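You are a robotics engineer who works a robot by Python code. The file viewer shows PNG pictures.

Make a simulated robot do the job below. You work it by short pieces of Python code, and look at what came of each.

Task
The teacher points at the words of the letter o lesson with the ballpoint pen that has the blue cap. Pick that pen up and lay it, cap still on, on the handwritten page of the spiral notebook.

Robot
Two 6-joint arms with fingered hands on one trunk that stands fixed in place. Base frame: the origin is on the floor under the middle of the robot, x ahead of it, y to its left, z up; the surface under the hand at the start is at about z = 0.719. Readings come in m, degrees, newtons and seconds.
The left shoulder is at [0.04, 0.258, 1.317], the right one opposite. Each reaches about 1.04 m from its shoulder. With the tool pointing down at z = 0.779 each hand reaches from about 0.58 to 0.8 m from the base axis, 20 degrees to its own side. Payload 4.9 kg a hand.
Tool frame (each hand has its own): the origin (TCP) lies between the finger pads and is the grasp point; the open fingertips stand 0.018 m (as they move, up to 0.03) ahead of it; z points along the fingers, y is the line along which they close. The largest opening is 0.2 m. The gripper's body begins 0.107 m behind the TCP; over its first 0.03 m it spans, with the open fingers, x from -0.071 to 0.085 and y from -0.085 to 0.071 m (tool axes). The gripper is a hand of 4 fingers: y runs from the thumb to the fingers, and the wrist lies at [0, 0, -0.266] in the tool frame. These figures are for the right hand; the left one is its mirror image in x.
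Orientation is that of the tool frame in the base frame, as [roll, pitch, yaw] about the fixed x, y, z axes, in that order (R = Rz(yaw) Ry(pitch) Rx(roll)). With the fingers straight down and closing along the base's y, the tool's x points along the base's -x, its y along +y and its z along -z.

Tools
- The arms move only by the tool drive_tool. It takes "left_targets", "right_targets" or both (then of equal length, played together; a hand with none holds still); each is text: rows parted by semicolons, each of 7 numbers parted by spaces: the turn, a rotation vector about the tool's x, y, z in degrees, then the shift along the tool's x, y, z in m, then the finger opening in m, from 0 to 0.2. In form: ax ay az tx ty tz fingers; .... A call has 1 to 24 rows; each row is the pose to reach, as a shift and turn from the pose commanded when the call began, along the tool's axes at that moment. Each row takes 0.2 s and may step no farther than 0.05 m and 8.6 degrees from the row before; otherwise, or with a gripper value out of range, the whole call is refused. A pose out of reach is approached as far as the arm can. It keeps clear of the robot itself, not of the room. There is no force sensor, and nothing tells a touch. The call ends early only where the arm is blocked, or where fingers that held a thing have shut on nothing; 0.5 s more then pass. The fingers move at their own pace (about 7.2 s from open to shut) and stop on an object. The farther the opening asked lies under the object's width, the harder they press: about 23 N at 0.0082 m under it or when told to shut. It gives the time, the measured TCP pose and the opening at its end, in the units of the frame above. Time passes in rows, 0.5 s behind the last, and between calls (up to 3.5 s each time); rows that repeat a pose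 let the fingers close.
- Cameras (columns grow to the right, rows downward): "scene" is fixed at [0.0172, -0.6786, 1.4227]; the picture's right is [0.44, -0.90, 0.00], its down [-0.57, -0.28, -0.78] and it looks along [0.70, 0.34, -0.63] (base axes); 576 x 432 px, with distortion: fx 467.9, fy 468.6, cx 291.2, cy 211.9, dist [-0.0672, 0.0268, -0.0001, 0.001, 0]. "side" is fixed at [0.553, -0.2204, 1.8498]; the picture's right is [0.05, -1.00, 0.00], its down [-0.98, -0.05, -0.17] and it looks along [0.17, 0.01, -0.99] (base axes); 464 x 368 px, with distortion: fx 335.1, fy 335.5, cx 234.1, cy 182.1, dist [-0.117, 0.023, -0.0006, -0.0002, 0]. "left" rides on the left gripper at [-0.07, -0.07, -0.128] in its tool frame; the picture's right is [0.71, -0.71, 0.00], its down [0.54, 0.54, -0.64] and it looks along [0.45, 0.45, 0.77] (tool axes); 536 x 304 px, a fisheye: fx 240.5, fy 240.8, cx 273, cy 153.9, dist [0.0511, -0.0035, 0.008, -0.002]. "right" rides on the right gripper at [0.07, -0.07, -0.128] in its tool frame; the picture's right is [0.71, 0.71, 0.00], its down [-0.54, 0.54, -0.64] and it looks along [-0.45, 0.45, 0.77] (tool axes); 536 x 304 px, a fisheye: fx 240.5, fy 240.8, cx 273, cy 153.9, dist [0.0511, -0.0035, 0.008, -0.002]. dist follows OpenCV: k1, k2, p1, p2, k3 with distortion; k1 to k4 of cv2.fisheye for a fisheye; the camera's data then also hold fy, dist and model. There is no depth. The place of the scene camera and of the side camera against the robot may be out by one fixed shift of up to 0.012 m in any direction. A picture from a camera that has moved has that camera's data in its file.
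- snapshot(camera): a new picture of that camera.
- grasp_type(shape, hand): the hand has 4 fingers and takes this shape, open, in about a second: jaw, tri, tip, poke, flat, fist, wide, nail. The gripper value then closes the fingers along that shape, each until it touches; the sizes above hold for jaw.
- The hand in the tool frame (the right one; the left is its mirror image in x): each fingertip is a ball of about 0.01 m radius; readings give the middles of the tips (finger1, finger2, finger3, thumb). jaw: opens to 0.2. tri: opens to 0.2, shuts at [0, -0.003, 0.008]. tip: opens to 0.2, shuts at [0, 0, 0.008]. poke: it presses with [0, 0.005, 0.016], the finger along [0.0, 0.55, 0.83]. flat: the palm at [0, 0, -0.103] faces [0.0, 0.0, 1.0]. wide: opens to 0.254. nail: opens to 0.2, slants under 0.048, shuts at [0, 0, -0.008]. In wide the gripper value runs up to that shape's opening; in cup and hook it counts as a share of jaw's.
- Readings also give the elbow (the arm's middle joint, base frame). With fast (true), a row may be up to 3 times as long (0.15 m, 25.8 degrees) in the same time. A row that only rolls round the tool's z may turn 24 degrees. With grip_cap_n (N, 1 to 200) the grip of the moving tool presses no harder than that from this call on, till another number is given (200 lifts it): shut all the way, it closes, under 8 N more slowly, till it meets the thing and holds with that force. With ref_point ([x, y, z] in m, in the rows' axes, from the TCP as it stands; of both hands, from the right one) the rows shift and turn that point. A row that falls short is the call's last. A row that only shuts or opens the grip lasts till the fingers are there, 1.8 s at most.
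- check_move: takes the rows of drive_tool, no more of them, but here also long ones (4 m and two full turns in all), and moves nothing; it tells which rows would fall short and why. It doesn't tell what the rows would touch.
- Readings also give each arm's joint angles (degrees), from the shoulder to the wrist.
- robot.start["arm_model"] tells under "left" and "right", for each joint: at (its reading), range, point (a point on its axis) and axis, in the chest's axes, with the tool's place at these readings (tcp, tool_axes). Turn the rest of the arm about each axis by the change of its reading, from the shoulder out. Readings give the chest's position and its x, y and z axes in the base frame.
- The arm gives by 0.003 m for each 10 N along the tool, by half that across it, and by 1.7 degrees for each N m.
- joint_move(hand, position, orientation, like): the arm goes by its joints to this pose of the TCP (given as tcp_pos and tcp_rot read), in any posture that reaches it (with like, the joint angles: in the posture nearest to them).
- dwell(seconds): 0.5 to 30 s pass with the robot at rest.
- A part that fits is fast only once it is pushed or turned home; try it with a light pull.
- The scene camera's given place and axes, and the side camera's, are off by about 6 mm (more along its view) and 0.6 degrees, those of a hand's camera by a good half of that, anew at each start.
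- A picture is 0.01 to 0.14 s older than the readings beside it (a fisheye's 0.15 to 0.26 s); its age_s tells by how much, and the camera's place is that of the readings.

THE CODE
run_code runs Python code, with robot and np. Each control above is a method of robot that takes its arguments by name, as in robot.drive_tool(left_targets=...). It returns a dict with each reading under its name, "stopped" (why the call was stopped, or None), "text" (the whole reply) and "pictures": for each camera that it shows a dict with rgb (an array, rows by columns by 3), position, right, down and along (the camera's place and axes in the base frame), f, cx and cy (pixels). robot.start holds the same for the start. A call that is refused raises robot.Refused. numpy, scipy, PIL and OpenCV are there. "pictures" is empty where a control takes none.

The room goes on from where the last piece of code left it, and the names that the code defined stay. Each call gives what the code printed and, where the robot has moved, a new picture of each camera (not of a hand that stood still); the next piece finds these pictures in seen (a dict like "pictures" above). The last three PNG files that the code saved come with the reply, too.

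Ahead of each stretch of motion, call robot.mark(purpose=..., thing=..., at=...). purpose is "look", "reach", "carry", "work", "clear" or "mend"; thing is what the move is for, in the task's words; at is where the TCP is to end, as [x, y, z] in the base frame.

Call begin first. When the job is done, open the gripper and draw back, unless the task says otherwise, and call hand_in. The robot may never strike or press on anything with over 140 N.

Request:
begin()

```text
The code runs in /workdir/runs/start0.
time_s: 0.0
left_tcp_pos: [0.7364, 0.2582, 0.8929]
left_tcp_rot: [180.0, -0.1, 179.9]
left_finger_gap: 0.1999
left_shape: jaw
left_fingertips: [[-0.1097, 0.0004, 0.0079], [-0.0009, 0.1102, 0.0084], [0.1098, -0.0004, 0.0076], [0.0005, -0.1104, 0.008]]
left_joint angles: [48.8, 0.0, 0.0, 55.1, 47.5, -130.8, 137.5]
left_elbow: [0.3445, 0.2568, 1.0963]
right_tcp_pos: [0.4876, -0.5533, 1.0011]
right_tcp_rot: [180.0, 0.0, 148.8]
right_finger_gap: 0.1999
right_shape: jaw
right_fingertips: [[0.1084, -0.0004, 0.0073], [0.0001, 0.1089, 0.0077], [-0.1093, 0.0002, 0.0082], [-0.0003, -0.1104, 0.0078]]
right_joint angles: [-23.7, 114.5, 0.0, 101.7, -91.1, 72.9, 113.0]
right_elbow: [0.1322, -0.5972, 1.4431]
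chest position: [-0.0013, 0.0002, 1.3155]
chest axes: [[1.0, 0.0, 0.0], [0.0, 1.0, 0.0], [0.0, 0.0, 1.0]]
at 0 s; pictures: scene, right, left, side
```

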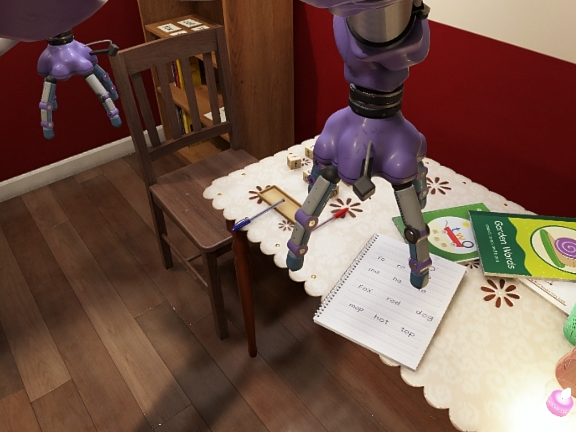

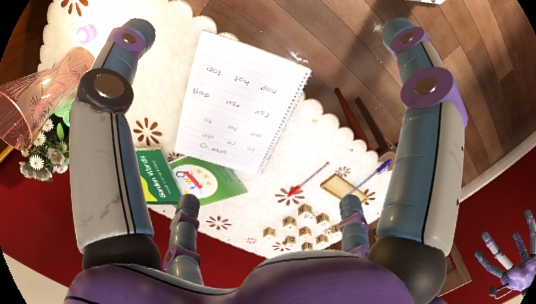

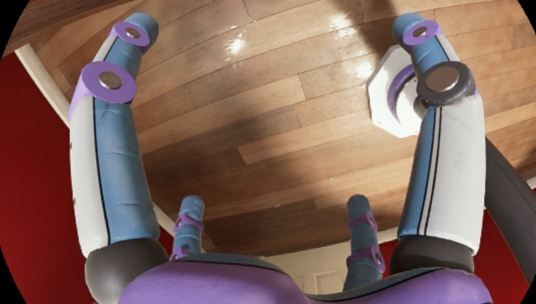

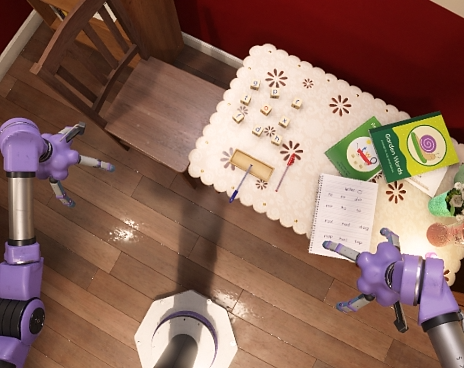

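```python
import cv2
from PIL import Image
print(robot.start.keys())
P=robot.start['pictures']
for k,v in P.items():
    print(k,{a:(b if a!='rgb' else b.shape) for a,b in v.items()})
def crop(p,box,s,name):
    im=Image.fromarray(p['rgb']).crop(box)
    im=im.resize((im.width*s,im.height*s),Image.BICUBIC); im.save(name)
crop(P['side'],(200,130,320,220),9,'a.png')
crop(P['scene'],(210,160,370,270),7,'b.png')
crop(P['right'],(270,130,410,230),8,'c.png')
print(robot.start['arm_model'])
```

```text
dict_keys(['stopped', 'text', 'time_s', 'left_tcp_pos', 'left_tcp_rot', 'left_finger_gap', 'left_shape', 'left_fingertips', 'left_joint angles', 'left_elbow', 'right_tcp_pos', 'right_tcp_rot', 'right_finger_gap', 'right_shape', 'right_fingertips', 'right_joint angles', 'right_elbow', 'chest position', 'chest axes', 'pictures', 'arm_model'])
scene {'position': array([ 0.0172, -0.6786,  1.4227]), 'right': array([ 0.4402, -0.8979,  0.    ]), 'down': array([-0.5669, -0.2779, -0.7755]), 'along': array([ 0.6963,  0.3414, -0.6313]), 'f': 467.9, 'cx': 291.2, 'cy': 211.9, 'fy': 468.6, 'dist': array([-0.0672,  0.0268, -0.0001,  0.001 ,  0.    ]), 'model': 'radial', 'age_s': 0.087, 'rgb': (432, 576, 3)}
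right {'position': array([ 0.3923, -0.5782,  1.1294]), 'right': array([-0.2404,  0.9707,  0.0016]), 'down': array([0.743 , 0.183 , 0.6439]), 'along': array([ 0.6246,  0.156 , -0.7651]), 'f': 240.5, 'cx': 273.0, 'cy': 153.9, 'fy': 240.8, 'dist': array([ 0.0511, -0.0035,  0.008 , -0.002 ]), 'model': 'fisheye', 'age_s': 0.208, 'rgb': (304, 536, 3)}
left {'position': array([0.8055, 0.1881, 1.0207]), 'right': array([-7.076e-01, -7.066e-01, -5.000e-04]), 'down': array([-0.541 ,  0.5413,  0.6437]), 'along': array([-0.4544,  0.4558, -0.7654]), 'f': 240.5, 'cx': 273.0, 'cy': 153.9, 'fy': 240.8, 'dist': array([ 0.0511, -0.0035,  0.008 , -0.002 ]), 'model': 'fisheye', 'age_s': 0.192, 'rgb': (304, 536, 3)}
side {'position': array([ 0.553 , -0.2204,  1.8498]), 'right': array([ 0.0471, -0.9989,  0.    ]), 'down': array([-0.9843, -0.0464, -0.1702]), 'along': array([ 0.17  ,  0.008 , -0.9854]), 'f': 335.1, 'cx': 234.1, 'cy': 182.1, 'fy': 335.5, 'dist': array([-0.117 ,  0.023 , -0.0006, -0.0002,  0.    ]), 'model': 'radial', 'age_s': 0.061, 'rgb': (368, 464, 3)}
{'left': {'at': [48.76, 0.0, 0.0, 55.13, 47.53, -130.8, 137.54], 'range': [[-66.0, 170.0], [-23.0, 147.0], [0.0, 0.0], [2.0, 144.0], [-164.0, 164.0], [-164.0, 164.0], [-172.0, 172.0]], 'point': [[0.04, 0.1817, 0.0], [0.04, 0.2581, 0.0], [0.1242, 0.2581, -0.0738], [0.3422, 0.2581, -0.2214], [0.4736, 0.2581, -0.2226], [0.7363, 0.2581, -0.1577], [0.7363, 0.2581, -0.2127]], 'axis': [[0.0, -1.0, 0.0], [0.6592, 0.0, 0.7519], [0.0, 0.0, 0.0], [0.0, -1.0, 0.0], [-0.9708, 0.0, -0.24], [-0.6388, -0.5847, 0.5], [-0.0002, 0.0, 1.0]], 'slides': [False, False, False, False, False, False, False], 'tcp': [0.7363, 0.2581, -0.4234], 'tool_axes': [[-1.0, -0.0001, -0.0002], [-0.0001, 1.0, 0.0], [0.0002, 0.0, -1.0]]}, 'right': {'at': [-23.73, 114.48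, 0.0, 101.69, -91.07, 72.85, 112.99], 'range': [[-66.0, 170.0], [-23.0, 147.0], [0.0, 0.0], [2.0, 144.0], [-164.0, 164.0], [-164.0, 164.0], [-172.0, 172.0]], 'point': [[0.04, -0.1817, 0.0], [0.04, -0.2581, 0.0], [0.0587, -0.36, 0.0425], [0.1322, -0.5977, 0.1283], [0.2535, -0.6035, 0.0779], [0.4868, -0.5535, -0.0496], [0.4868, -0.5535, -0.1046]], 'axis': [[0.0, -1.0, 0.0], [-0.9154, 0.0, 0.4025], [0.0, 0.0, 0.0], [0.3663, 0.4143, 0.8332], [0.8626, 0.1845, -0.471], [0.1235, 0.8572, -0.5], [0.0002, 0.0002, -1.0]], 'slides': [False, False, False, False, False, False, False], 'tcp': [0.4869, -0.5535, -0.3153], 'tool_axes': [[-0.8555, 0.5178, -0.0001], [0.5178, 0.8555, 0.0003], [0.0002, 0.0002, -1.0]]}}
at 0 s; pictures: a.png, b.png, c.png
```

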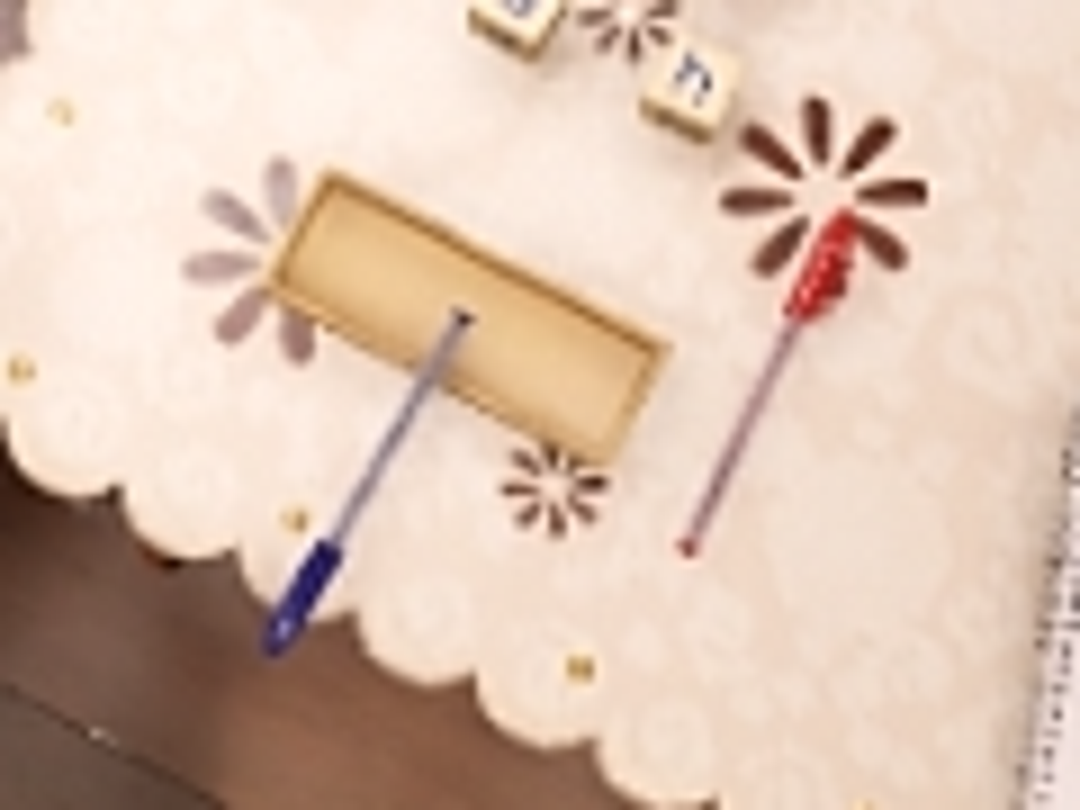

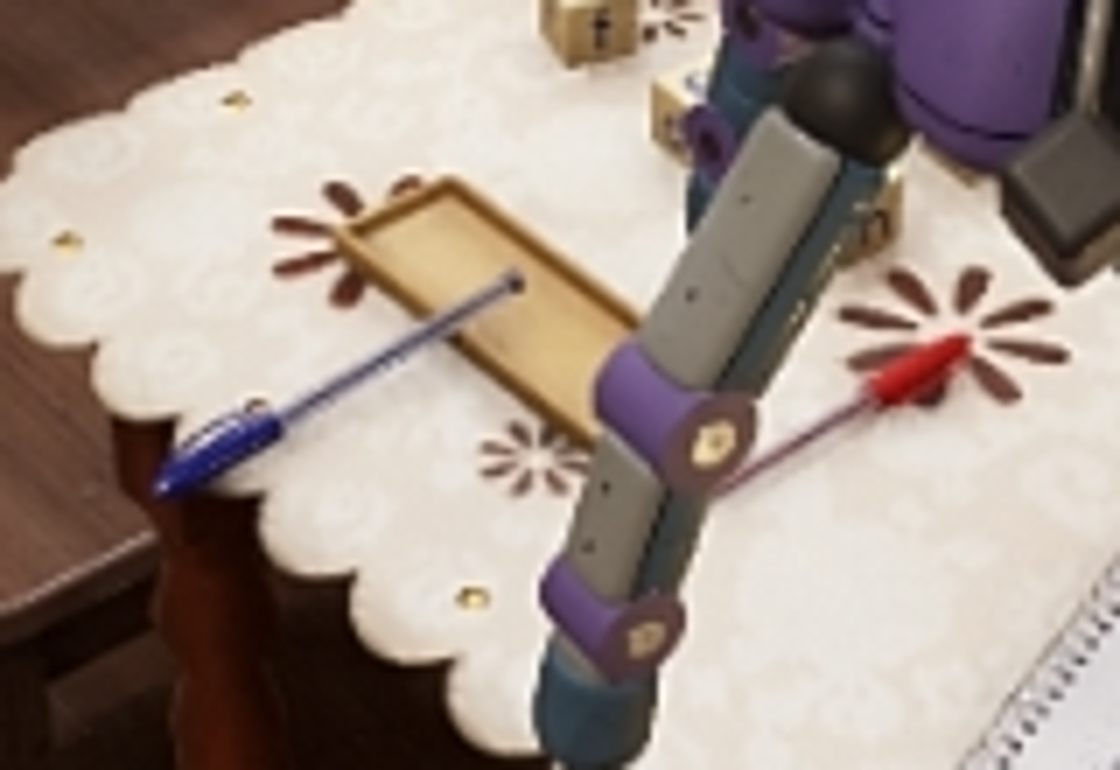

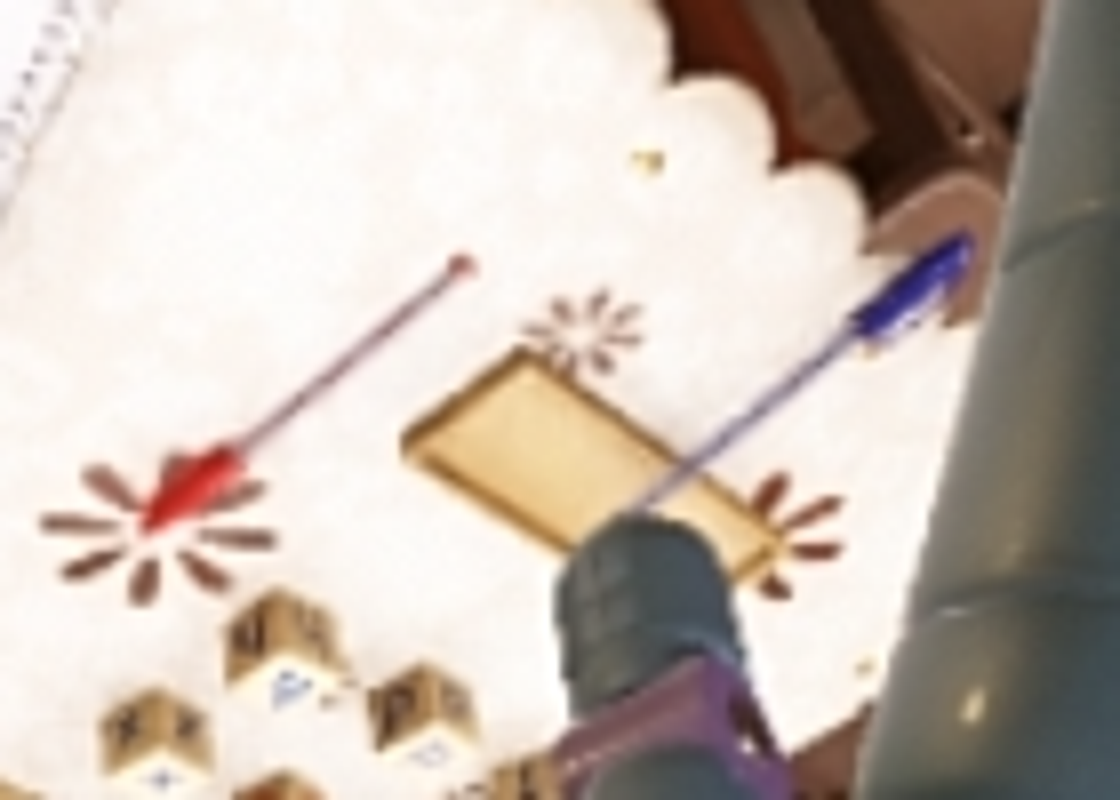

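```python
from scipy.spatial.transform import Rotation as Rot
def K(p): return np.array([[p['f'],0,p['cx']],[0,p.get('fy',p['f']),p['cy']],[0,0,1.]])
def Rm(p): return np.array([p['right'],p['down'],p['along']]).T
def ray(p,uv):
    a=np.array(uv,float).reshape(1,1,2)
    if p['model']=='fisheye': n=cv2.fisheye.undistortPoints(a,K(p),np.array(p['dist']).reshape(4,1))
    else: n=cv2.undistortPoints(a,K(p),np.array(p['dist']))
    d=Rm(p)@np.array([*n.ravel(),1]); return np.array(p['position']),d/np.linalg.norm(d)
def proj(p,X):
    Xc=((np.array(X,float).reshape(-1,3)-p['position'])@Rm(p)).reshape(-1,1,3)
    if p['model']=='fisheye': u,_=cv2.fisheye.projectPoints(Xc,np.zeros(3),np.zeros(3),K(p),np.array(p['dist']).reshape(4,1))
    else: u,_=cv2.projectPoints(Xc,np.zeros(3),np.zeros(3),K(p),np.array(p['dist']))
    return u.reshape(-1,2)
def onz(p,uv,z):
    o,d=ray(p,uv); return o+d*(z-o[2])/d[2]
def tri(obs):
    A=np.zeros((3,3));b=np.zeros(3);rs=[ray(p,uv) for p,uv in obs]
    for o,d in rs:
        M=np.eye(3)-np.outer(d,d);A+=M;b+=M@o
    X=np.linalg.solve(A,b)
    return X.round(4),[round(np.linalg.norm(np.cross(X-o,d)),4) for o,d in rs]
def un(box,s): return lambda u,v:(box[0]+(u+.5)/s-.5,box[1]+(v+.5)/s-.5)
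a=un((200,130),9);b=un((210,160),7);c=un((270,130),8)
F={'captip':(a(270,652),b(159,493),c(968,241)),
'capbase':(a(331,547),b(277,423),c(859,326)),
'tail':(a(462,318),b(514,283),None),
'redtip':(a(847,211),b(970,342),c(143,529)),
'redbase':(a(796,315),b(872,395),c(237,456)),
'redtail':(a(688,547),None,c(461,265)),
'pin1':(a(580,667),b(472,597),c(648,160)),
'pin2':(a(294,518),b(256,405),None),
'pin3':(a(20,369),b(67,240),None),
'pin4':(a(62,111),b(236,99),c(865,667)),
'flower':(a(555,487),b(533,458),c(583,332)),
'flower2':(a(824,196),b(955,333),c(159,530)),
'trayA':(a(266,281),b(333,233),c(789,543)),
'trayB':(a(330,171),b(453,176),None),
'trayC':(a(672,349),None,c(402,447)),
'trayD':(a(608,464),None,c(524,348)),
}
for k,v in F.items():
    obs=[(P[n],uv) for n,uv in zip(['side','scene','right'],v) if uv is not None]
    print(k,tri(obs),[onz(p,uv,0.72)[:2].round(4) for p,uv in obs])
crop(P['side'],(290,150,410,280),8,'a.png')
crop(P['scene'],(300,220,480,380),6,'b.png')
crop(P['right'],(160,20,330,190),6,'c.png')
```

```text
captip (array([ 0.682 , -0.2006,  0.7102]), [np.float64(0.0027), np.float64(0.0014), np.float64(0.0018)]) [array([ 0.6789, -0.1991]), array([ 0.6748, -0.2069]), array([ 0.6757, -0.2113])]
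capbase (array([ 0.7221, -0.222 ,  0.7157]), [np.float64(0.0024), np.float64(0.0032), np.float64(0.0025)]) [array([ 0.7199, -0.2202]), array([ 0.7223, -0.2237]), array([ 0.7164, -0.2287])]
tail (array([ 0.8087, -0.267 ,  0.7332]), [np.float64(0.0014), np.float64(0.0014)]) [array([ 0.8108, -0.2663]), array([ 0.8249, -0.2602])]
redtip (array([ 0.863 , -0.4172,  0.7169]), [np.float64(0.003), np.float64(0.0037), np.float64(0.0046)]) [array([ 0.8605, -0.414 ]), array([ 0.8643, -0.4156]), array([ 0.857 , -0.4232])]
redbase (array([ 0.8206, -0.398 ,  0.7175]), [np.float64(0.0032), np.float64(0.0039), np.float64(0.0048)]) [array([ 0.8182, -0.3949]), array([ 0.823 , -0.3961]), array([ 0.8156, -0.4042])]
redtail (array([ 0.7295, -0.3584,  0.7087]), [np.float64(0.0022), np.float64(0.0022)]) [array([ 0.7262, -0.3555]), array([ 0.7223, -0.3656])]
pin1 (array([ 0.6809, -0.3182,  0.7105]), [np.float64(0.0018), np.float64(0.0031), np.float64(0.0033)]) [array([ 0.6787, -0.3159]), array([ 0.676 , -0.3209]), array([ 0.6722, -0.3277])]
pin2 (array([ 0.7325, -0.207 ,  0.7136]), [np.float64(0.0019), np.float64(0.0019)]) [array([ 0.7303, -0.2056]), array([ 0.7273, -0.2127])]
pin3 (array([ 0.7852, -0.0979,  0.7118]), [np.float64(0.0009), np.float64(0.0009)]) [array([ 0.7829, -0.0981]), array([ 0.777 , -0.1052])]
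pin4 (array([ 0.8915, -0.1082,  0.7092]), [np.float64(0.0028), np.float64(0.002), np.float64(0.0039)]) [array([ 0.8859, -0.1078]), array([ 0.88  , -0.1143]), array([ 0.88  , -0.1241])]
flower (array([ 0.7499, -0.3063,  0.7099]), [np.float64(0.0019), np.float64(0.0037), np.float64(0.0041)]) [array([ 0.7469, -0.3042]), array([ 0.7439, -0.3082]), array([ 0.739 , -0.3175])]
flower2 (array([ 0.8701, -0.4091,  0.7114]), [np.float64(0.0031), np.float64(0.0048), np.float64(0.0053)]) [array([ 0.866, -0.405]), array([ 0.8667, -0.4092]), array([ 0.8562, -0.4179])]
trayA (array([ 0.823 , -0.1902,  0.7169]), [np.float64(0.0004), np.float64(0.0031), np.float64(0.0029)]) [array([ 0.8218, -0.1905]), array([ 0.8224, -0.1887]), array([ 0.8174, -0.1971])]
trayB (array([ 0.8658, -0.2137,  0.7247]), [np.float64(0.0008), np.float64(0.0008)]) [array([ 0.8666, -0.213 ]), array([ 0.8721, -0.2112])]
trayC (array([ 0.805 , -0.3492,  0.7134]), [np.float64(0.0015), np.float64(0.0015)]) [array([ 0.8025, -0.3473]), array([ 0.7998, -0.3538])]
trayD (array([ 0.7592, -0.3256,  0.7083]), [np.float64(0.0006), np.float64(0.0006)]) [array([ 0.7567, -0.3241]), array([ 0.7496, -0.333 ])]
at 0 s; pictures: a.png, b.png, c.png
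```

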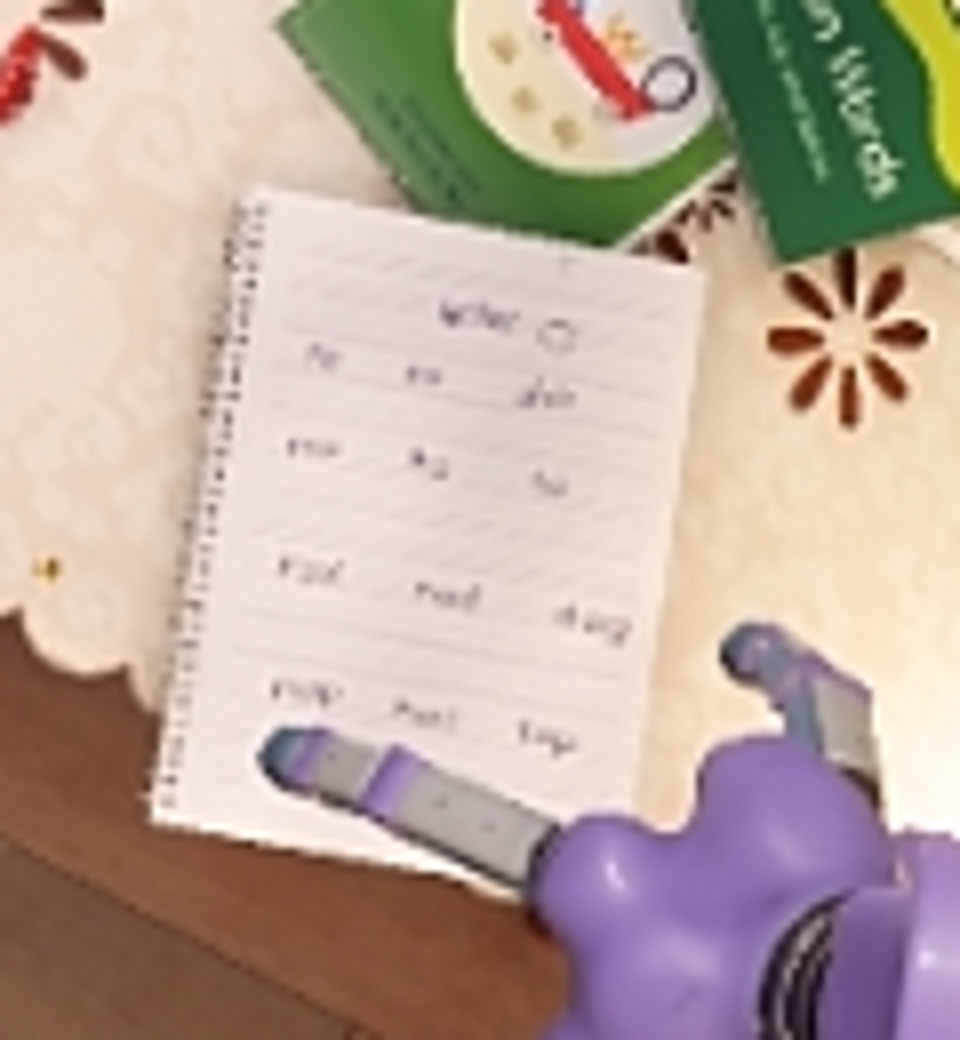

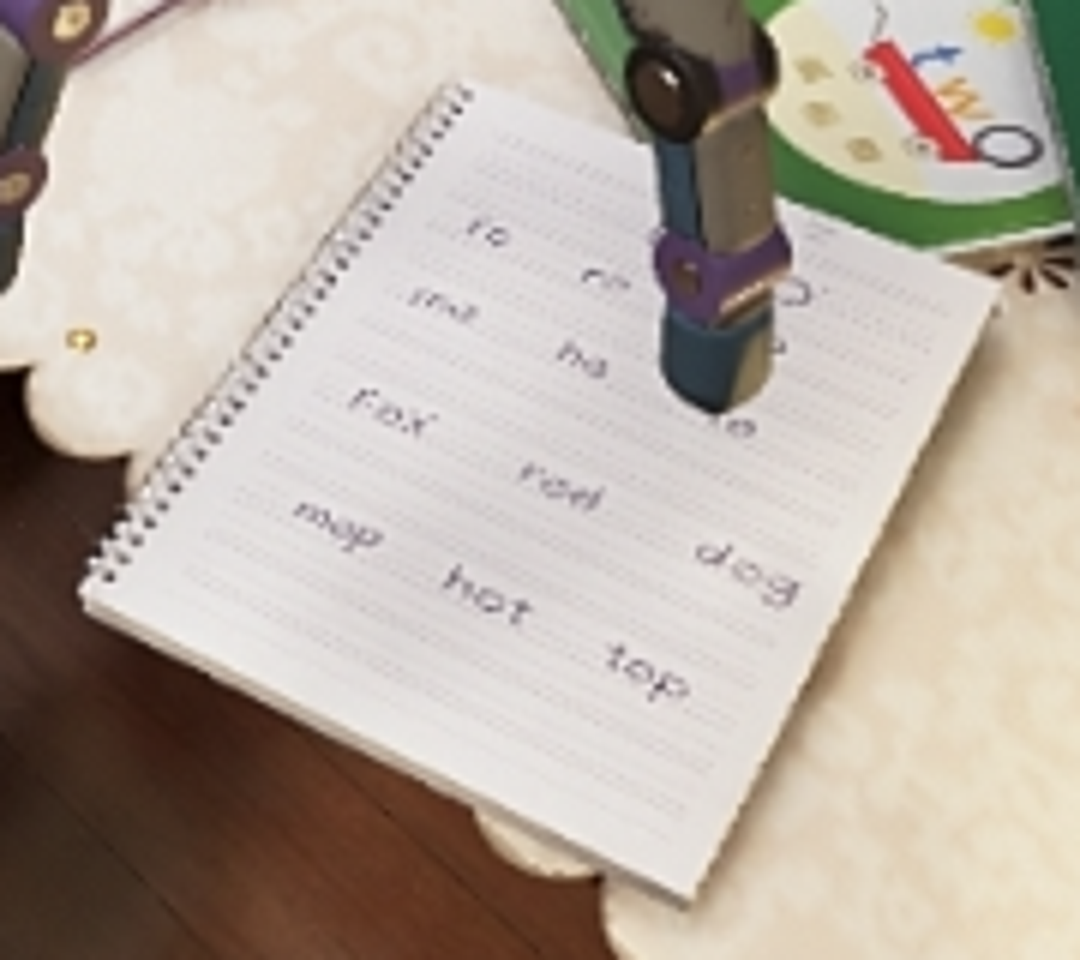

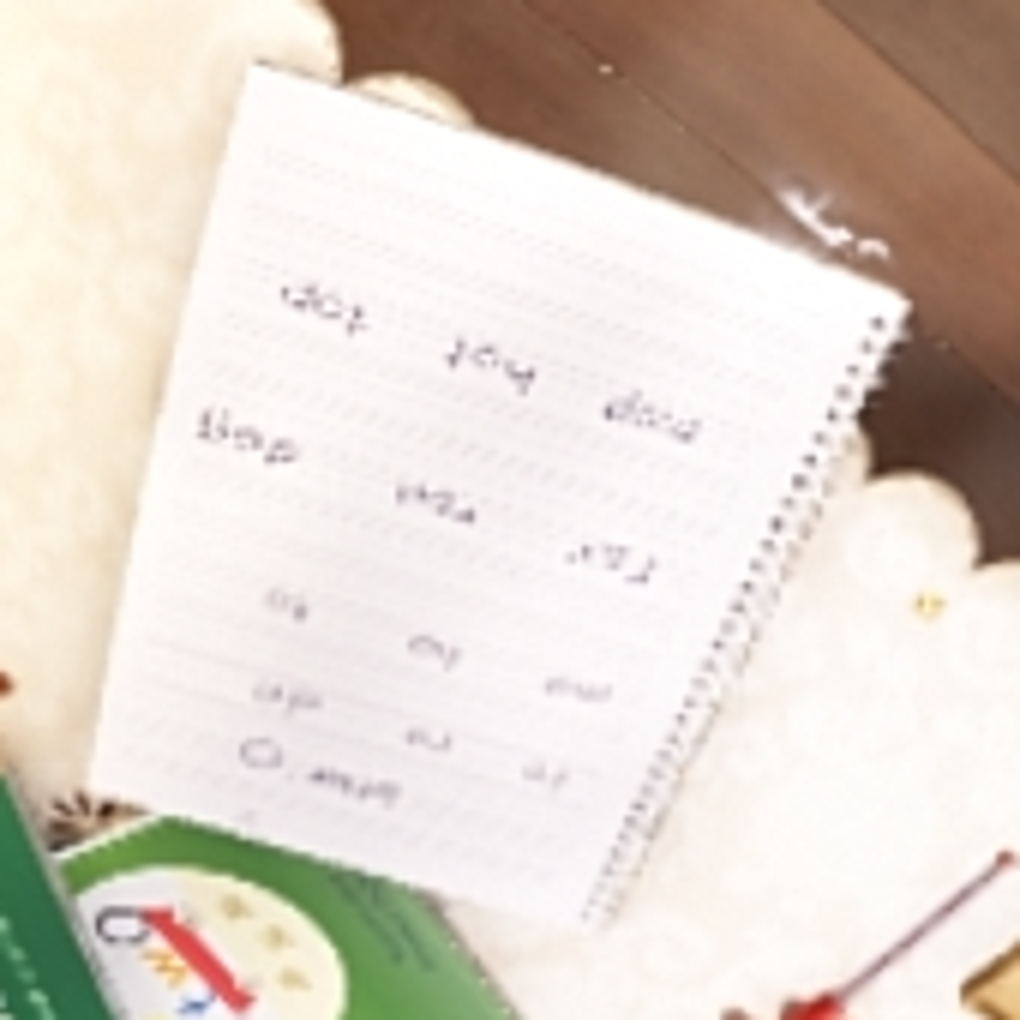

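```python
a=un((290,150),8);b=un((300,220),6);c=un((160,20),6)
G={'TL':(a(250,184),b(455,80),c(603,932)),
'TR':(a(706,265),b(1001,283),c(88,789)),
'BL':(a(151,820),b(80,592),c(909,300)),
'BR':(None,b(692,896),c(251,64)),
'rod':(a(448,597),b(560,487),c(436,503)),
'hot':(a(426,715),b(488,598),c(490,362)),
'top':(a(547,738),b(648,675),c(325,307)),
'mop':(a(306,692),b(338,527),c(654,418)),
'fox':(a(311,573),b(392,412),c(612,560)),
'dog':(a(593,622),b(749,571),c(247,441)),
'fo':(a(321,357),b(487,233),c(546,774)),
'ro':(a(423,377),b(604,277),c(429,739)),
'ho':(a(428,465),b(583,360),c(434,648)),
}
for k,v in G.items():
    obs=[(P[n],uv) for n,uv in zip(['side','scene','right'],v) if uv is not None]
    print(k,tri(obs),[onz(p,uv,0.727)[:2].round(4) for p,uv in obs])
print(robot.start['text'])
import inspect
print([m for m in dir(robot) if not m.startswith('_')])
```

```text
TL (array([ 0.793 , -0.5077,  0.7297]), [np.float64(0.0005), np.float64(0.0038), np.float64(0.0041)]) [array([ 0.794 , -0.5081]), array([ 0.8007, -0.5042]), array([ 0.7912, -0.5102])]
TR (array([ 0.7652, -0.7094,  0.7361]), [np.float64(0.0031), np.float64(0.0054), np.float64(0.0071)]) [array([ 0.768 , -0.7103]), array([ 0.7829, -0.7081]), array([ 0.7663, -0.716 ])]
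BL (array([ 0.5235, -0.4733,  0.7204]), [np.float64(0.003), np.float64(0.0037), np.float64(0.0039)]) [array([ 0.5232, -0.4688]), array([ 0.5232, -0.4751]), array([ 0.5184, -0.4778])]
BR (array([ 0.4885, -0.6716,  0.7434]), [np.float64(0.0017), np.float64(0.0017)]) [array([ 0.501 , -0.6729]), array([ 0.4917, -0.674 ])]
rod (array([ 0.6203, -0.5971,  0.7302]), [np.float64(0.0037), np.float64(0.004), np.float64(0.005)]) [array([ 0.6204, -0.5942]), array([ 0.6283, -0.5962]), array([ 0.6182, -0.601 ])]
hot (array([ 0.5707, -0.589 ,  0.7272]), [np.float64(0.004), np.float64(0.0039), np.float64(0.0048)]) [array([ 0.5707, -0.5849]), array([ 0.576, -0.589]), array([ 0.5673, -0.5925])]
top (array([ 0.5625, -0.6406,  0.7295]), [np.float64(0.0041), np.float64(0.0039), np.float64(0.0044)]) [array([ 0.5628, -0.6371]), array([ 0.5693, -0.6413]), array([ 0.56  , -0.6437])]
mop (array([ 0.5787, -0.5375,  0.7248]), [np.float64(0.0033), np.float64(0.004), np.float64(0.0044)]) [array([ 0.5784, -0.5335]), array([ 0.582 , -0.5378]), array([ 0.5741, -0.5407])]
fox (array([ 0.6288, -0.5384,  0.7281]), [np.float64(0.0035), np.float64(0.004), np.float64(0.0048)]) [array([ 0.6282, -0.5352]), array([ 0.635 , -0.5372]), array([ 0.626 , -0.5423])]
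dog (array([ 0.6111, -0.6592,  0.7322]), [np.float64(0.0037), np.float64(0.0043), np.float64(0.0053)]) [array([ 0.6121, -0.6574]), array([ 0.6213, -0.6592]), array([ 0.609 , -0.6631])]
fo (array([ 0.7207, -0.542 ,  0.7286]), [np.float64(0.0033), np.float64(0.0045), np.float64(0.0055)]) [array([ 0.7202, -0.5391]), array([ 0.7284, -0.5397]), array([ 0.7178, -0.5466])]
ro (array([ 0.7129, -0.5853,  0.7326]), [np.float64(0.0034), np.float64(0.005), np.float64(0.0062)]) [array([ 0.7136, -0.5836]), array([ 0.7255, -0.5828]), array([ 0.7121, -0.59  ])]
ho (array([ 0.6759, -0.5889,  0.7296]), [np.float64(0.0039), np.float64(0.0047), np.float64(0.006)]) [array([ 0.676 , -0.5856]), array([ 0.6848, -0.5872]), array([ 0.6732, -0.5936])]
time_s: 0.0
left_tcp_pos: [0.7364, 0.2582, 0.8929]
left_tcp_rot: [180.0, -0.1, 179.9]
left_finger_gap: 0.1999
left_shape: jaw
left_fingertips: [[-0.1097, 0.0004, 0.0079], [-0.0009, 0.1102, 0.0084], [0.1098, -0.0004, 0.0076], [0.0005, -0.1104, 0.008]]
left_joint angles: [48.8, 0.0, 0.0, 55.1, 47.5, -130.8, 137.5]
left_elbow: [0.3445, 0.2568, 1.0963]
right_tcp_pos: [0.4876, -0.5533, 1.0011]
right_tcp_rot: [180.0, 0.0, 148.8]
right_finger_gap: 0.1999
right_shape: jaw
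right_fingertips: [[0.1084, -0.0004, 0.0073], [0.0001, 0.1089, 0.0077], [-0.1093, 0.0002, 0.0082], [-0.0003, -0.1104, 0.0078]]
right_joint angles: [-23.7, 114.5, 0.0, 101.7, -91.1, 72.9, 113.0]
right_elbow: [0.1322, -0.5972, 1.4431]
chest position: [-0.0013, 0.0002, 1.3155]
chest axes: [[1.0, 0.0, 0.0], [0.0, 1.0, 0.0], [0.0, 0.0, 1.0]]
['Refused', 'start']
at 0 s; pictures: none, as the robot has not moved
```

```python
def Rrpy(r): return Rot.from_euler('xyz',r,degrees=True)
cmd={'p':np.array(robot.start['right_tcp_pos'],float),'R':Rrpy(robot.start['right_tcp_rot'])}
def rows(poses):
    out=[]
    for p,R,g in poses:
        rv=(cmd['R'].inv()*R).as_rotvec(degrees=True); t=cmd['R'].inv().apply(np.array(p)-cmd['p'])
        out.append(' '.join(f'{x:.5f}' for x in [*rv,*t,g]))
    return '; '.join(out)
def drive(poses,**kw):
    r=robot.drive_tool(right_targets=rows(poses),**kw)
    if r['stopped'] is None:
        cmd['p']=np.array(poses[-1][0],float);cmd['R']=poses[-1][1]
    print('stopped',r['stopped']);print('\n'.join(l for l in r['text'].split('\n') if not l.startswith('left')))
    return r
Rg=Rrpy([180,0,152.5])
print(robot.check_move(right_targets=rows([([0.74,-0.233,0.80],Rg,0.03),([0.74,-0.233,0.72],Rg,0.03),([0.74,-0.233,0.80],Rg,0.03),([0.65,-0.59,0.80],Rg,0.03),([0.65,-0.59,0.735],Rg,0.03)]))['text'])
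```

```text
right hand would fall short: row 1, 2, 3, 4, 5 (row 1: joint 2 at its end (1 is at the shoulder); short by 0.321 m and 3.0 degrees; another posture of the arm reaches the last pose)
right fingertips at the last pose, as now bent (base frame): [[0.553, -0.54, 0.727], [0.7, -0.493, 0.728], [0.746, -0.64, 0.728], [0.599, -0.688, 0.727]]
at 0 s; pictures: scene, side
```

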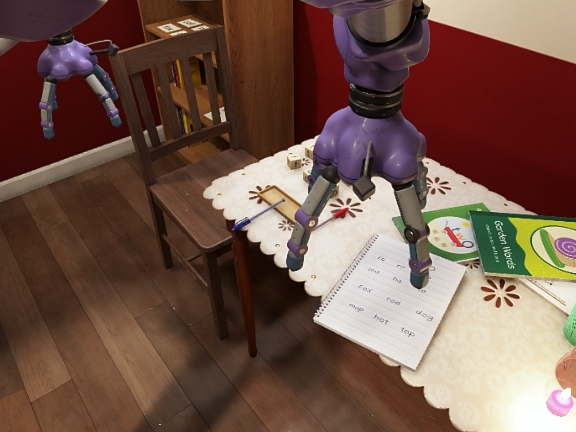

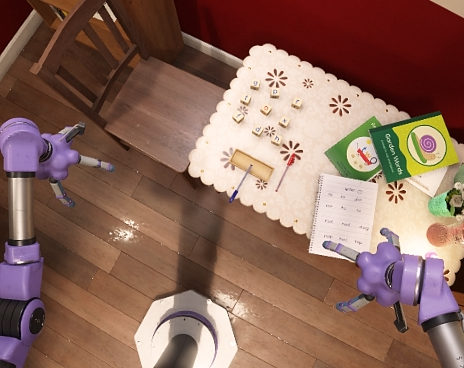

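```python
from scipy.optimize import least_squares
AM=robot.start['arm_model']; chest=np.array([0,0,1.3165])
def fk(q,side='right',full=False):
    m=AM[side]; R=np.eye(3);t=np.zeros(3);pts=[]
    for i in range(7):
        ax=np.array(m['axis'][i]);pt=np.array(m['point'][i])
        pts.append(R@pt+t+chest)
        if np.linalg.norm(ax)<.5: continue
        Ri=Rot.from_rotvec(ax/np.linalg.norm(ax)*np.radians(q[i]-m['at'][i])).as_matrix()
        t=t+R@(pt-Ri@pt);R=R@Ri
    p=R@np.array(m['tcp'])+t+chest; Rt=R@np.array(m['tool_axes']).T
    return (p,Rt,pts) if full else (p,Rt)
idx=[0,1,3,4,5,6]
def ik(p,R,q0,side='right'):
    rg=np.array(AM[side]['range'])[idx]
    def f(x):
        q=np.zeros(7);q[idx]=x;pp,RR=fk(q,side)
        return np.r_[pp-p,0.3*Rot.from_matrix(RR@R.as_matrix().T).as_rotvec()]
    s=least_squares(f,np.clip(np.array(q0)[idx],rg[:,0]+.01,rg[:,1]-.01),bounds=(rg[:,0],rg[:,1]),x_scale=50,max_nfev=60)
    q=np.zeros(7);q[idx]=s.x;return q,np.linalg.norm(s.fun)
rng=np.random.default_rng(0)
def allik(p,R,side='right',n=30):
    rg=np.array(AM[side]['range']);S=[]
    for i in range(n):
        q,e=ik(np.array(p),R,rng.uniform(rg[:,0],rg[:,1]),side)
        if e<1e-3 and not any(np.abs(q-s).max()<3 for s in S): S.append(q)
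    return S
np.set_printoptions(suppress=True,linewidth=160)
for nm,p in [('start',cmd['p']),('pen',[0.74,-0.233,0.72]),('page',[0.65,-0.59,0.735])]:
    for yaw in ([148.8] if nm=='start' else [152.5,-27.5]):
        print(nm,yaw)
        for q in allik(p,Rrpy([180,0,yaw])): print('   ',q.round(1),'elbow',fk(q,full=True)[2][3].round(2))
```

```text
start 148.8
    [-24.  114.9   0.  101.6 -90.6  72.5 113. ] elbow [ 0.13 -0.6   1.45]
    [  11.3   65.2    0.   101.6 -162.3  134.5   82.1] elbow [ 0.1  -0.6   1.17]
    [-24.  114.8   0.  101.6 129.7 -72.5 -26.7] elbow [ 0.13 -0.6   1.45]
    [  11.3   65.2    0.   101.6  117.8 -134.5    2.2] elbow [ 0.1  -0.6   1.17]
pen 152.5
    [ 59.7  -1.9   0.    9.7 155.4  82.2  95.9] elbow [ 0.38 -0.25  1.16]
    [ 59.7  -1.9   0.    9.7  22.5 -82.2 -37. ] elbow [ 0.38 -0.25  1.16]
pen -27.5
    [ 59.7  -1.9   0.    9.7  22.5 -82.1 143. ] elbow [ 0.38 -0.25  1.16]
    [ 59.7  -1.8   0.    9.8 155.4  82.2 -84.1] elbow [ 0.38 -0.25  1.16]
page 152.5
    [ 46.   26.8   0.   29.   46.9 -94.3 -57.8] elbow [ 0.3  -0.43  1.11]
page -27.5
    [ 46.   26.8   0.   28.9  46.9 -94.3 122.1] elbow [ 0.3  -0.43  1.11]
at 0 s; pictures: none, as the robot has not moved
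```

```python
q0=np.array(robot.start['right_joint angles'])
def Rtool(yaw,tilt): return Rrpy([180,0,yaw])*Rot.from_euler('y',tilt,degrees=True)
print(Rtool(152.5,-6).as_matrix().round(3))
for yaw,tilt in [(152.5,-6),(-27.5,6)]:
    R=Rtool(yaw,tilt)
    for z in [0.72,0.82]:
        p=np.array([0.74,-0.233,0.72])-R.apply([0,0,z-0.72])
        for q in allik(p,R,n=60):
            print(yaw,z,q.round(1))
            if z>0.8:
                for s in np.linspace(0,1,9):
                    pp,RR,pts=fk(q0+(q-q0)*s,full=True)
                    print('        ',pp.round(3),'z',RR[:,2].round(2),'x',RR[:,0].round(2),'elbow',pts[3].round(2))
for q in allik([0.65,-0.59,0.735],Rtool(152.5,0),n=100): print(q.round(1))
```

```text
[[-0.882  0.462  0.093]
 [ 0.459  0.887 -0.048]
 [-0.105  0.    -0.995]]
152.5 0.72 [ 45.2  -3.    0.   36.  147.9  90.7  93.7]
152.5 0.72 [ 45.2  -3.1   0.   36.   21.6 -90.7 -32.5]
152.5 0.82 [ 40.8  -4.    0.   57.8 136.1 114.4  81.5]
         [ 0.487 -0.554  1.002] z [ 0. -0. -1.] x [-0.86  0.52 -0.  ] elbow [ 0.13 -0.6   1.44]
         [ 0.505 -0.45   1.054] z [ 0.12  0.62 -0.77] x [-0.67  0.62  0.4 ] elbow [ 0.09 -0.63  1.37]
         [ 0.545 -0.407  1.191] z [ 0.31  0.94 -0.13] x [-0.65  0.31  0.7 ] elbow [ 0.07 -0.63  1.28]
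         [ 0.558 -0.481  1.334] z [0.34 0.71 0.61] x [-0.77 -0.16  0.62] elbow [ 0.07 -0.61  1.19]
         [ 0.538 -0.638  1.372] z [0.16 0.04 0.99] x [-0.88 -0.44  0.17] elbow [ 0.1  -0.56  1.11]
         [ 0.53  -0.77   1.255] z [-0.04 -0.67  0.74] x [-0.87 -0.33 -0.36] elbow [ 0.15 -0.5   1.05]
         [ 0.578 -0.76   1.039] z [-0.09 -1.    0.03] x [-0.79  0.06 -0.61] elbow [ 0.21 -0.42  1.02]
         [ 0.668 -0.56   0.856] z [ 0.02 -0.73 -0.69] x [-0.78  0.42 -0.46] elbow [ 0.27 -0.33  1.03]
         [ 0.731 -0.228  0.819] z [ 0.09 -0.05 -0.99] x [-0.88  0.46 -0.1 ] elbow [ 0.31 -0.23  1.06]
152.5 0.82 [  40.8   -4.     0.    57.8   31.8 -114.4  -22.8]
         [ 0.487 -0.554  1.002] z [ 0. -0. -1.] x [-0.86  0.52 -0.  ] elbow [ 0.13 -0.6   1.44]
         [ 0.604 -0.541  1.041] z [ 0.5   0.28 -0.82] x [-0.82  0.45 -0.34] elbow [ 0.09 -0.63  1.37]
         [ 0.695 -0.587  1.117] z [ 0.88  0.26 -0.41] x [-0.48  0.55 -0.68] elbow [ 0.07 -0.63  1.28]
         [ 0.733 -0.682  1.161] z [ 1.   -0.04 -0.04] x [-0.    0.62 -0.78] elbow [ 0.07 -0.61  1.19]
         [ 0.732 -0.767  1.121] z [ 0.9  -0.44  0.04] x [ 0.32  0.58 -0.75] elbow [ 0.1  -0.56  1.11]
         [ 0.726 -0.774  1.005] z [ 0.7  -0.69 -0.21] x [ 0.34  0.57 -0.75] elbow [ 0.15 -0.5   1.05]
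         [ 0.735 -0.664  0.875] z [ 0.5  -0.64 -0.59] x [ 0.07  0.71 -0.71] elbow [ 0.21 -0.42  1.02]
         [ 0.745 -0.461  0.804] z [ 0.31 -0.35 -0.88] x [-0.41  0.79 -0.46] elbow [ 0.27 -0.33  1.03]
         [ 0.731 -0.228  0.819] z [ 0.09 -0.05 -0.99] x [-0.88  0.46 -0.1 ] elbow [ 0.31 -0.23  1.06]
-27.5 0.72 [ 45.3  -3.    0.   35.9 147.9  90.7 -86.3]
-27.5 0.72 [ 45.3  -3.    0.   35.9  21.6 -90.7 147.5]
-27.5 0.82 [  40.9   -4.     0.    57.7   31.8 -114.4  157.2]
         [ 0.487 -0.554  1.002] z [ 0. -0. -1.] x [-0.86  0.52 -0.  ] elbow [ 0.13 -0.6   1.44]
         [ 0.604 -0.541  1.041] z [ 0.5   0.28 -0.82] x [-0.66  0.74 -0.14] elbow [ 0.09 -0.63  1.37]
         [ 0.695 -0.587  1.117] z [ 0.88  0.26 -0.41] x [-0.31  0.95 -0.06] elbow [ 0.07 -0.63  1.28]
         [ 0.733 -0.682  1.161] z [ 1.   -0.04 -0.04] x [0.05 0.96 0.27] elbow [ 0.07 -0.61  1.19]
         [ 0.732 -0.768  1.121] z [ 0.9  -0.44  0.04] x [0.31 0.68 0.66] elbow [ 0.1  -0.56  1.11]
         [ 0.726 -0.774  1.005] z [ 0.7  -0.69 -0.2 ] x [0.45 0.2  0.87] elbow [ 0.15 -0.5   1.05]
         [ 0.735 -0.664  0.875] z [ 0.5  -0.64 -0.59] x [ 0.56 -0.28  0.78] elbow [ 0.21 -0.42  1.02]
         [ 0.745 -0.461  0.804] z [ 0.31 -0.35 -0.88] x [ 0.71 -0.53  0.46] elbow [ 0.27 -0.33  1.03]
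         [ 0.731 -0.228  0.819] z [ 0.09 -0.05 -0.99] x [ 0.88 -0.46  0.1 ] elbow [ 0.31 -0.23  1.06]
-27.5 0.82 [ 40.9  -4.    0.   57.7 136.1 114.4 -98.5]
         [ 0.487 -0.554  1.002] z [ 0. -0. -1.] x [-0.86  0.52 -0.  ] elbow [ 0.13 -0.6   1.44]
         [ 0.505 -0.45   1.054] z [ 0.12  0.62 -0.77] x [-0.9   0.4   0.17] elbow [ 0.09 -0.63  1.37]
         [ 0.546 -0.407  1.191] z [ 0.31  0.94 -0.13] x [-0.95  0.31 -0.01] elbow [ 0.07 -0.63  1.28]
         [ 0.558 -0.481  1.334] z [0.34 0.71 0.61] x [-0.79  0.57 -0.22] elbow [ 0.07 -0.61  1.19]
         [ 0.538 -0.639  1.372] z [0.16 0.04 0.99] x [-0.44  0.9   0.04] elbow [ 0.1  -0.56  1.11]
         [ 0.53  -0.77   1.255] z [-0.04 -0.67  0.74] x [-0.12  0.74  0.67] elbow [ 0.15 -0.5   1.05]
         [ 0.578 -0.76   1.039] z [-0.09 -1.    0.03] x [0.14 0.02 0.99] elbow [ 0.21 -0.42  1.02]
         [ 0.668 -0.56   0.856] z [ 0.02 -0.73 -0.69] x [ 0.48 -0.6   0.64] elbow [ 0.27 -0.33  1.03]
         [ 0.731 -0.228  0.819] z [ 0.09 -0.05 -0.99] x [ 0.88 -0.46  0.1 ] elbow [ 0.31 -0.23  1.06]
[ 46.   26.8   0.   29.   46.9 -94.3 -57.8]
at 0 s; pictures: none, as the robot has not moved
```

```python
crop(P['side'],(384,150,464,290),7,'a.png')
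crop(P['scene'],(476,270,576,432),6,'b.png')
crop(P['right'],(0,10,130,200),5,'c.png')
print('vase base',onz(P['right'],(76,62),0.715))
for z in [.85,.9,.95,1.0]:
    print(z,'vase top',onz(P['right'],(2,112),z).round(3),'flowers',onz(P['right'],(42,160),z).round(3),onz(P['side'],(458,195),z).round(3))
print(onz(P['side'],(437,235),.715),onz(P['side'],(438,207),.715))
```

```text
vase base [ 0.58683069 -0.95012712  0.715     ]
0.85 vase top [ 0.644 -1.067  0.85 ] flowers [ 0.755 -0.995  0.85 ] [ 0.717 -0.924  0.85 ]
0.9 vase top [ 0.599 -0.979  0.9  ] flowers [ 0.69  -0.921  0.9  ] [ 0.709 -0.889  0.9  ]
0.95 vase top [ 0.554 -0.892  0.95 ] flowers [ 0.625 -0.846  0.95 ] [ 0.701 -0.854  0.95 ]
1.0 vase top [ 0.509 -0.805  1.   ] flowers [ 0.56  -0.771  1.   ] [ 0.693 -0.819  1.   ]
[ 0.59427336 -0.9303945   0.715     ] [ 0.69308776 -0.93844116  0.715     ]
at 0 s; pictures: a.png, b.png, c.png
```

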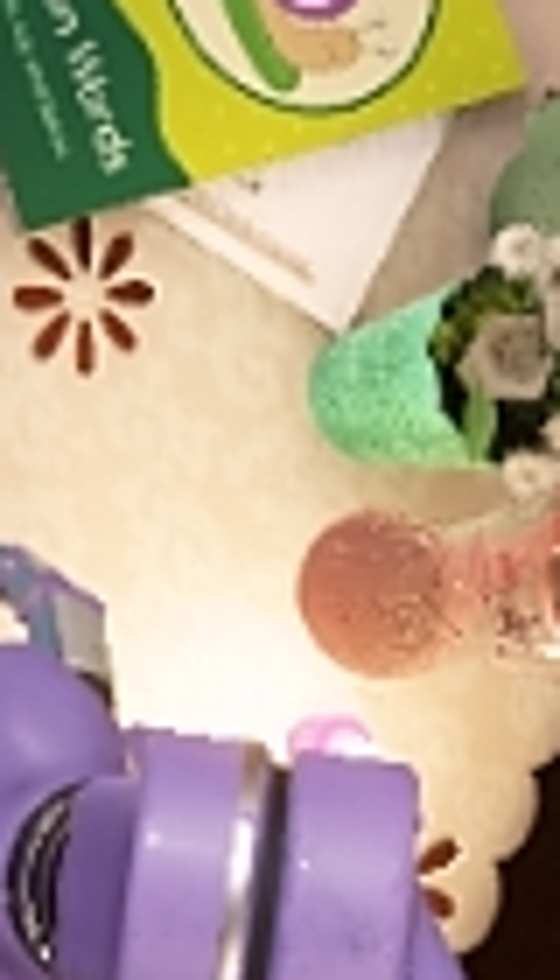

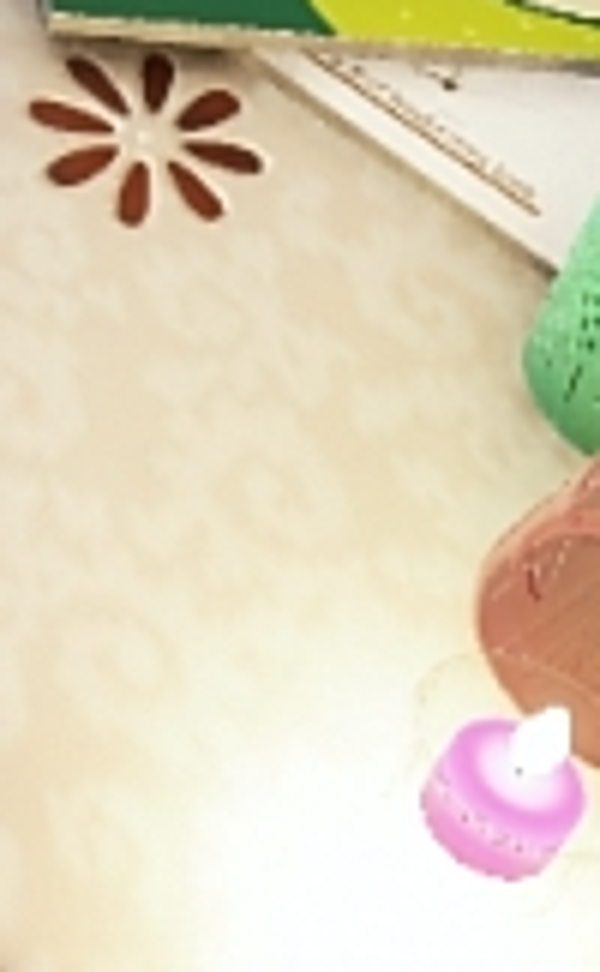

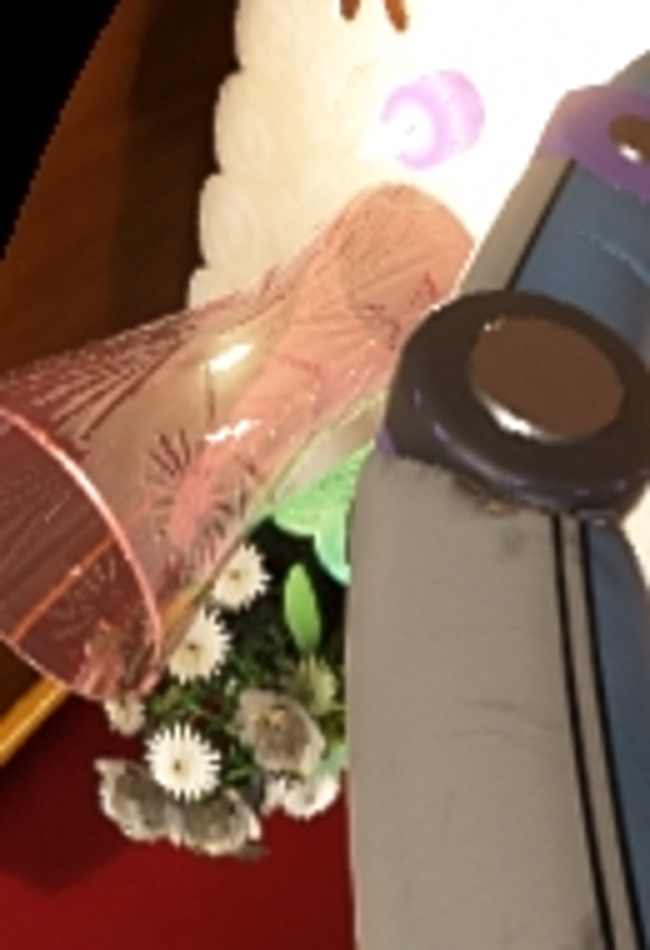

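```python
R1=Rtool(152.5,-6)
p1=np.array([0.74,-0.233,0.72])-R1.apply([0,0,0.19])
q1,e=ik(p1,R1,[40,-4,0,60,32,-114,-22]);print(p1,q1.round(1),e)
robot.mark(purpose='reach',thing='ballpoint pen with the blue cap',at=[float(x) for x in p1])
r=robot.grasp_type(shape='nail',hand='right');print(r['text'])
try:
    r=robot.joint_move(hand='right',position=[float(x) for x in p1],orientation=[float(x) for x in R1.as_euler('xyz',degrees=True)],like=[float(x) for x in q1])
    print(r['text']); cmd['p']=p1;cmd['R']=R1
except robot.Refused as ex: print('refused',ex)
```

```text
[ 0.7223836  -0.22382948  0.90895916] [  42.3   -4.9    0.    68.4   42.4 -133.5  -12.2] 5.627332455795752e-11
time_s: 0.9
left_tcp_pos: [0.7364, 0.2582, 0.893]
left_tcp_rot: [180.0, -0.1, 179.9]
left_finger_gap: 0.1999
left_shape: jaw
left_fingertips: [[-0.1097, 0.0004, 0.0079], [-0.0009, 0.1102, 0.0084], [0.1098, -0.0004, 0.0076], [0.0005, -0.1104, 0.008]]
left_joint angles: [48.8, 0.0, 0.0, 55.1, 47.5, -130.8, 137.5]
left_elbow: [0.3445, 0.2568, 1.0963]
right_tcp_pos: [0.4876, -0.5533, 1.0011]
right_tcp_rot: [180.0, 0.0, 148.8]
right_finger_gap: 0.1999
right_shape: nail
right_fingertips: [[0.143, 0.0004, -0.0114], [0.0001, 0.1089, 0.0077], [-0.1436, 0.0001, -0.0113], [-0.0003, -0.1104, 0.0078]]
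right_joint angles: [-23.7, 114.5, 0.0, 101.7, -91.1, 72.9, 113.0]
right_elbow: [0.1322, -0.5972, 1.4431]
chest position: [-0.0013, 0.0002, 1.3155]
chest axes: [[1.0, 0.0, 0.0], [0.0, 1.0, 0.0], [0.0, 0.0, 1.0]]
time_s: 10.6
left_tcp_pos: [0.7364, 0.2581, 0.893]
left_tcp_rot: [180.0, -0.1, 179.9]
left_finger_gap: 0.1999
left_shape: jaw
left_fingertips: [[-0.1097, 0.0004, 0.0079], [-0.0009, 0.1102, 0.0084], [0.1098, -0.0004, 0.0076], [0.0005, -0.1104, 0.008]]
left_joint angles: [48.8, 0.0, 0.0, 55.1, 47.5, -130.8, 137.5]
left_elbow: [0.3445, 0.2568, 1.0963]
right_tcp_pos: [0.723, -0.2244, 0.9088]
right_tcp_rot: [179.8, 6.0, 152.3]
right_finger_gap: 0.1996
right_shape: nail
right_fingertips: [[0.143, 0.0004, -0.0114], [0.0001, 0.1089, 0.0077], [-0.1436, 0.0001, -0.0113], [-0.0003, -0.1104, 0.0078]]
right_joint angles: [42.1, -4.9, 0.0, 68.6, 42.5, -133.4, -12.0]
right_elbow: [0.3134, -0.2274, 1.0658]
chest position: [-0.0014, 0.0002, 1.3155]
chest axes: [[1.0, 0.0, 0.0], [0.0, 1.0, 0.0], [0.0, 0.0, 1.0]]
at 11 s; pictures: scene, right, side
```

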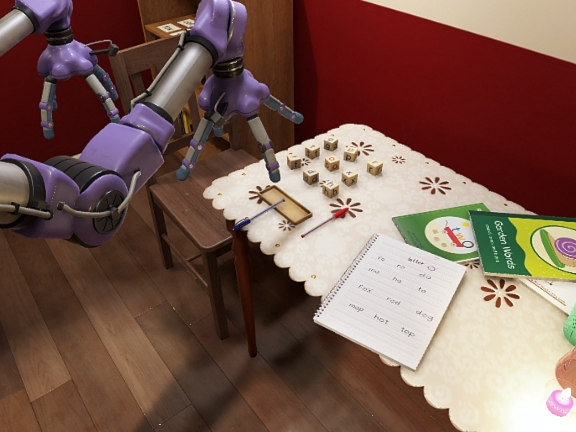

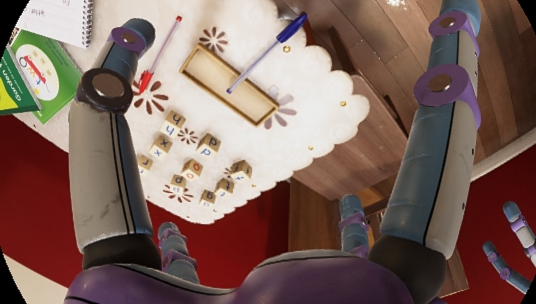

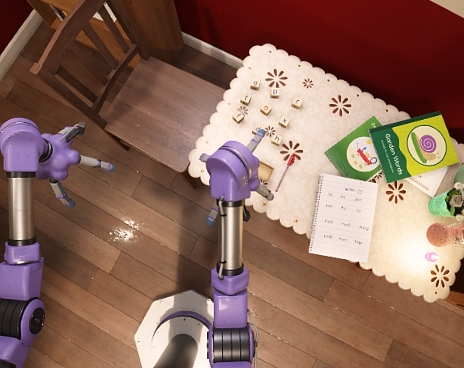

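```python
P1=dict(seen); r1=r
print({k:v for k,v in P1['right'].items() if k!='rgb'})
crop(P1['right'],(165,0,365,135),6,'a.png')
crop(P1['scene'],(165,95,365,295),6,'b.png')
crop(P1['side'],(190,115,300,235),9,'c.png')
```

```text
{'position': array([ 0.6169, -0.2481,  1.0281]), 'right': array([-0.2942,  0.953 , -0.0718]), 'down': array([0.6679, 0.2588, 0.6978]), 'along': array([ 0.6837,  0.1574, -0.7127]), 'f': 240.5, 'cx': 273.0, 'cy': 153.9, 'fy': 240.8, 'dist': array([ 0.0511, -0.0035,  0.008 , -0.002 ]), 'model': 'fisheye', 'age_s': 0.214}
at 11 s; pictures: a.png, b.png, c.png
```

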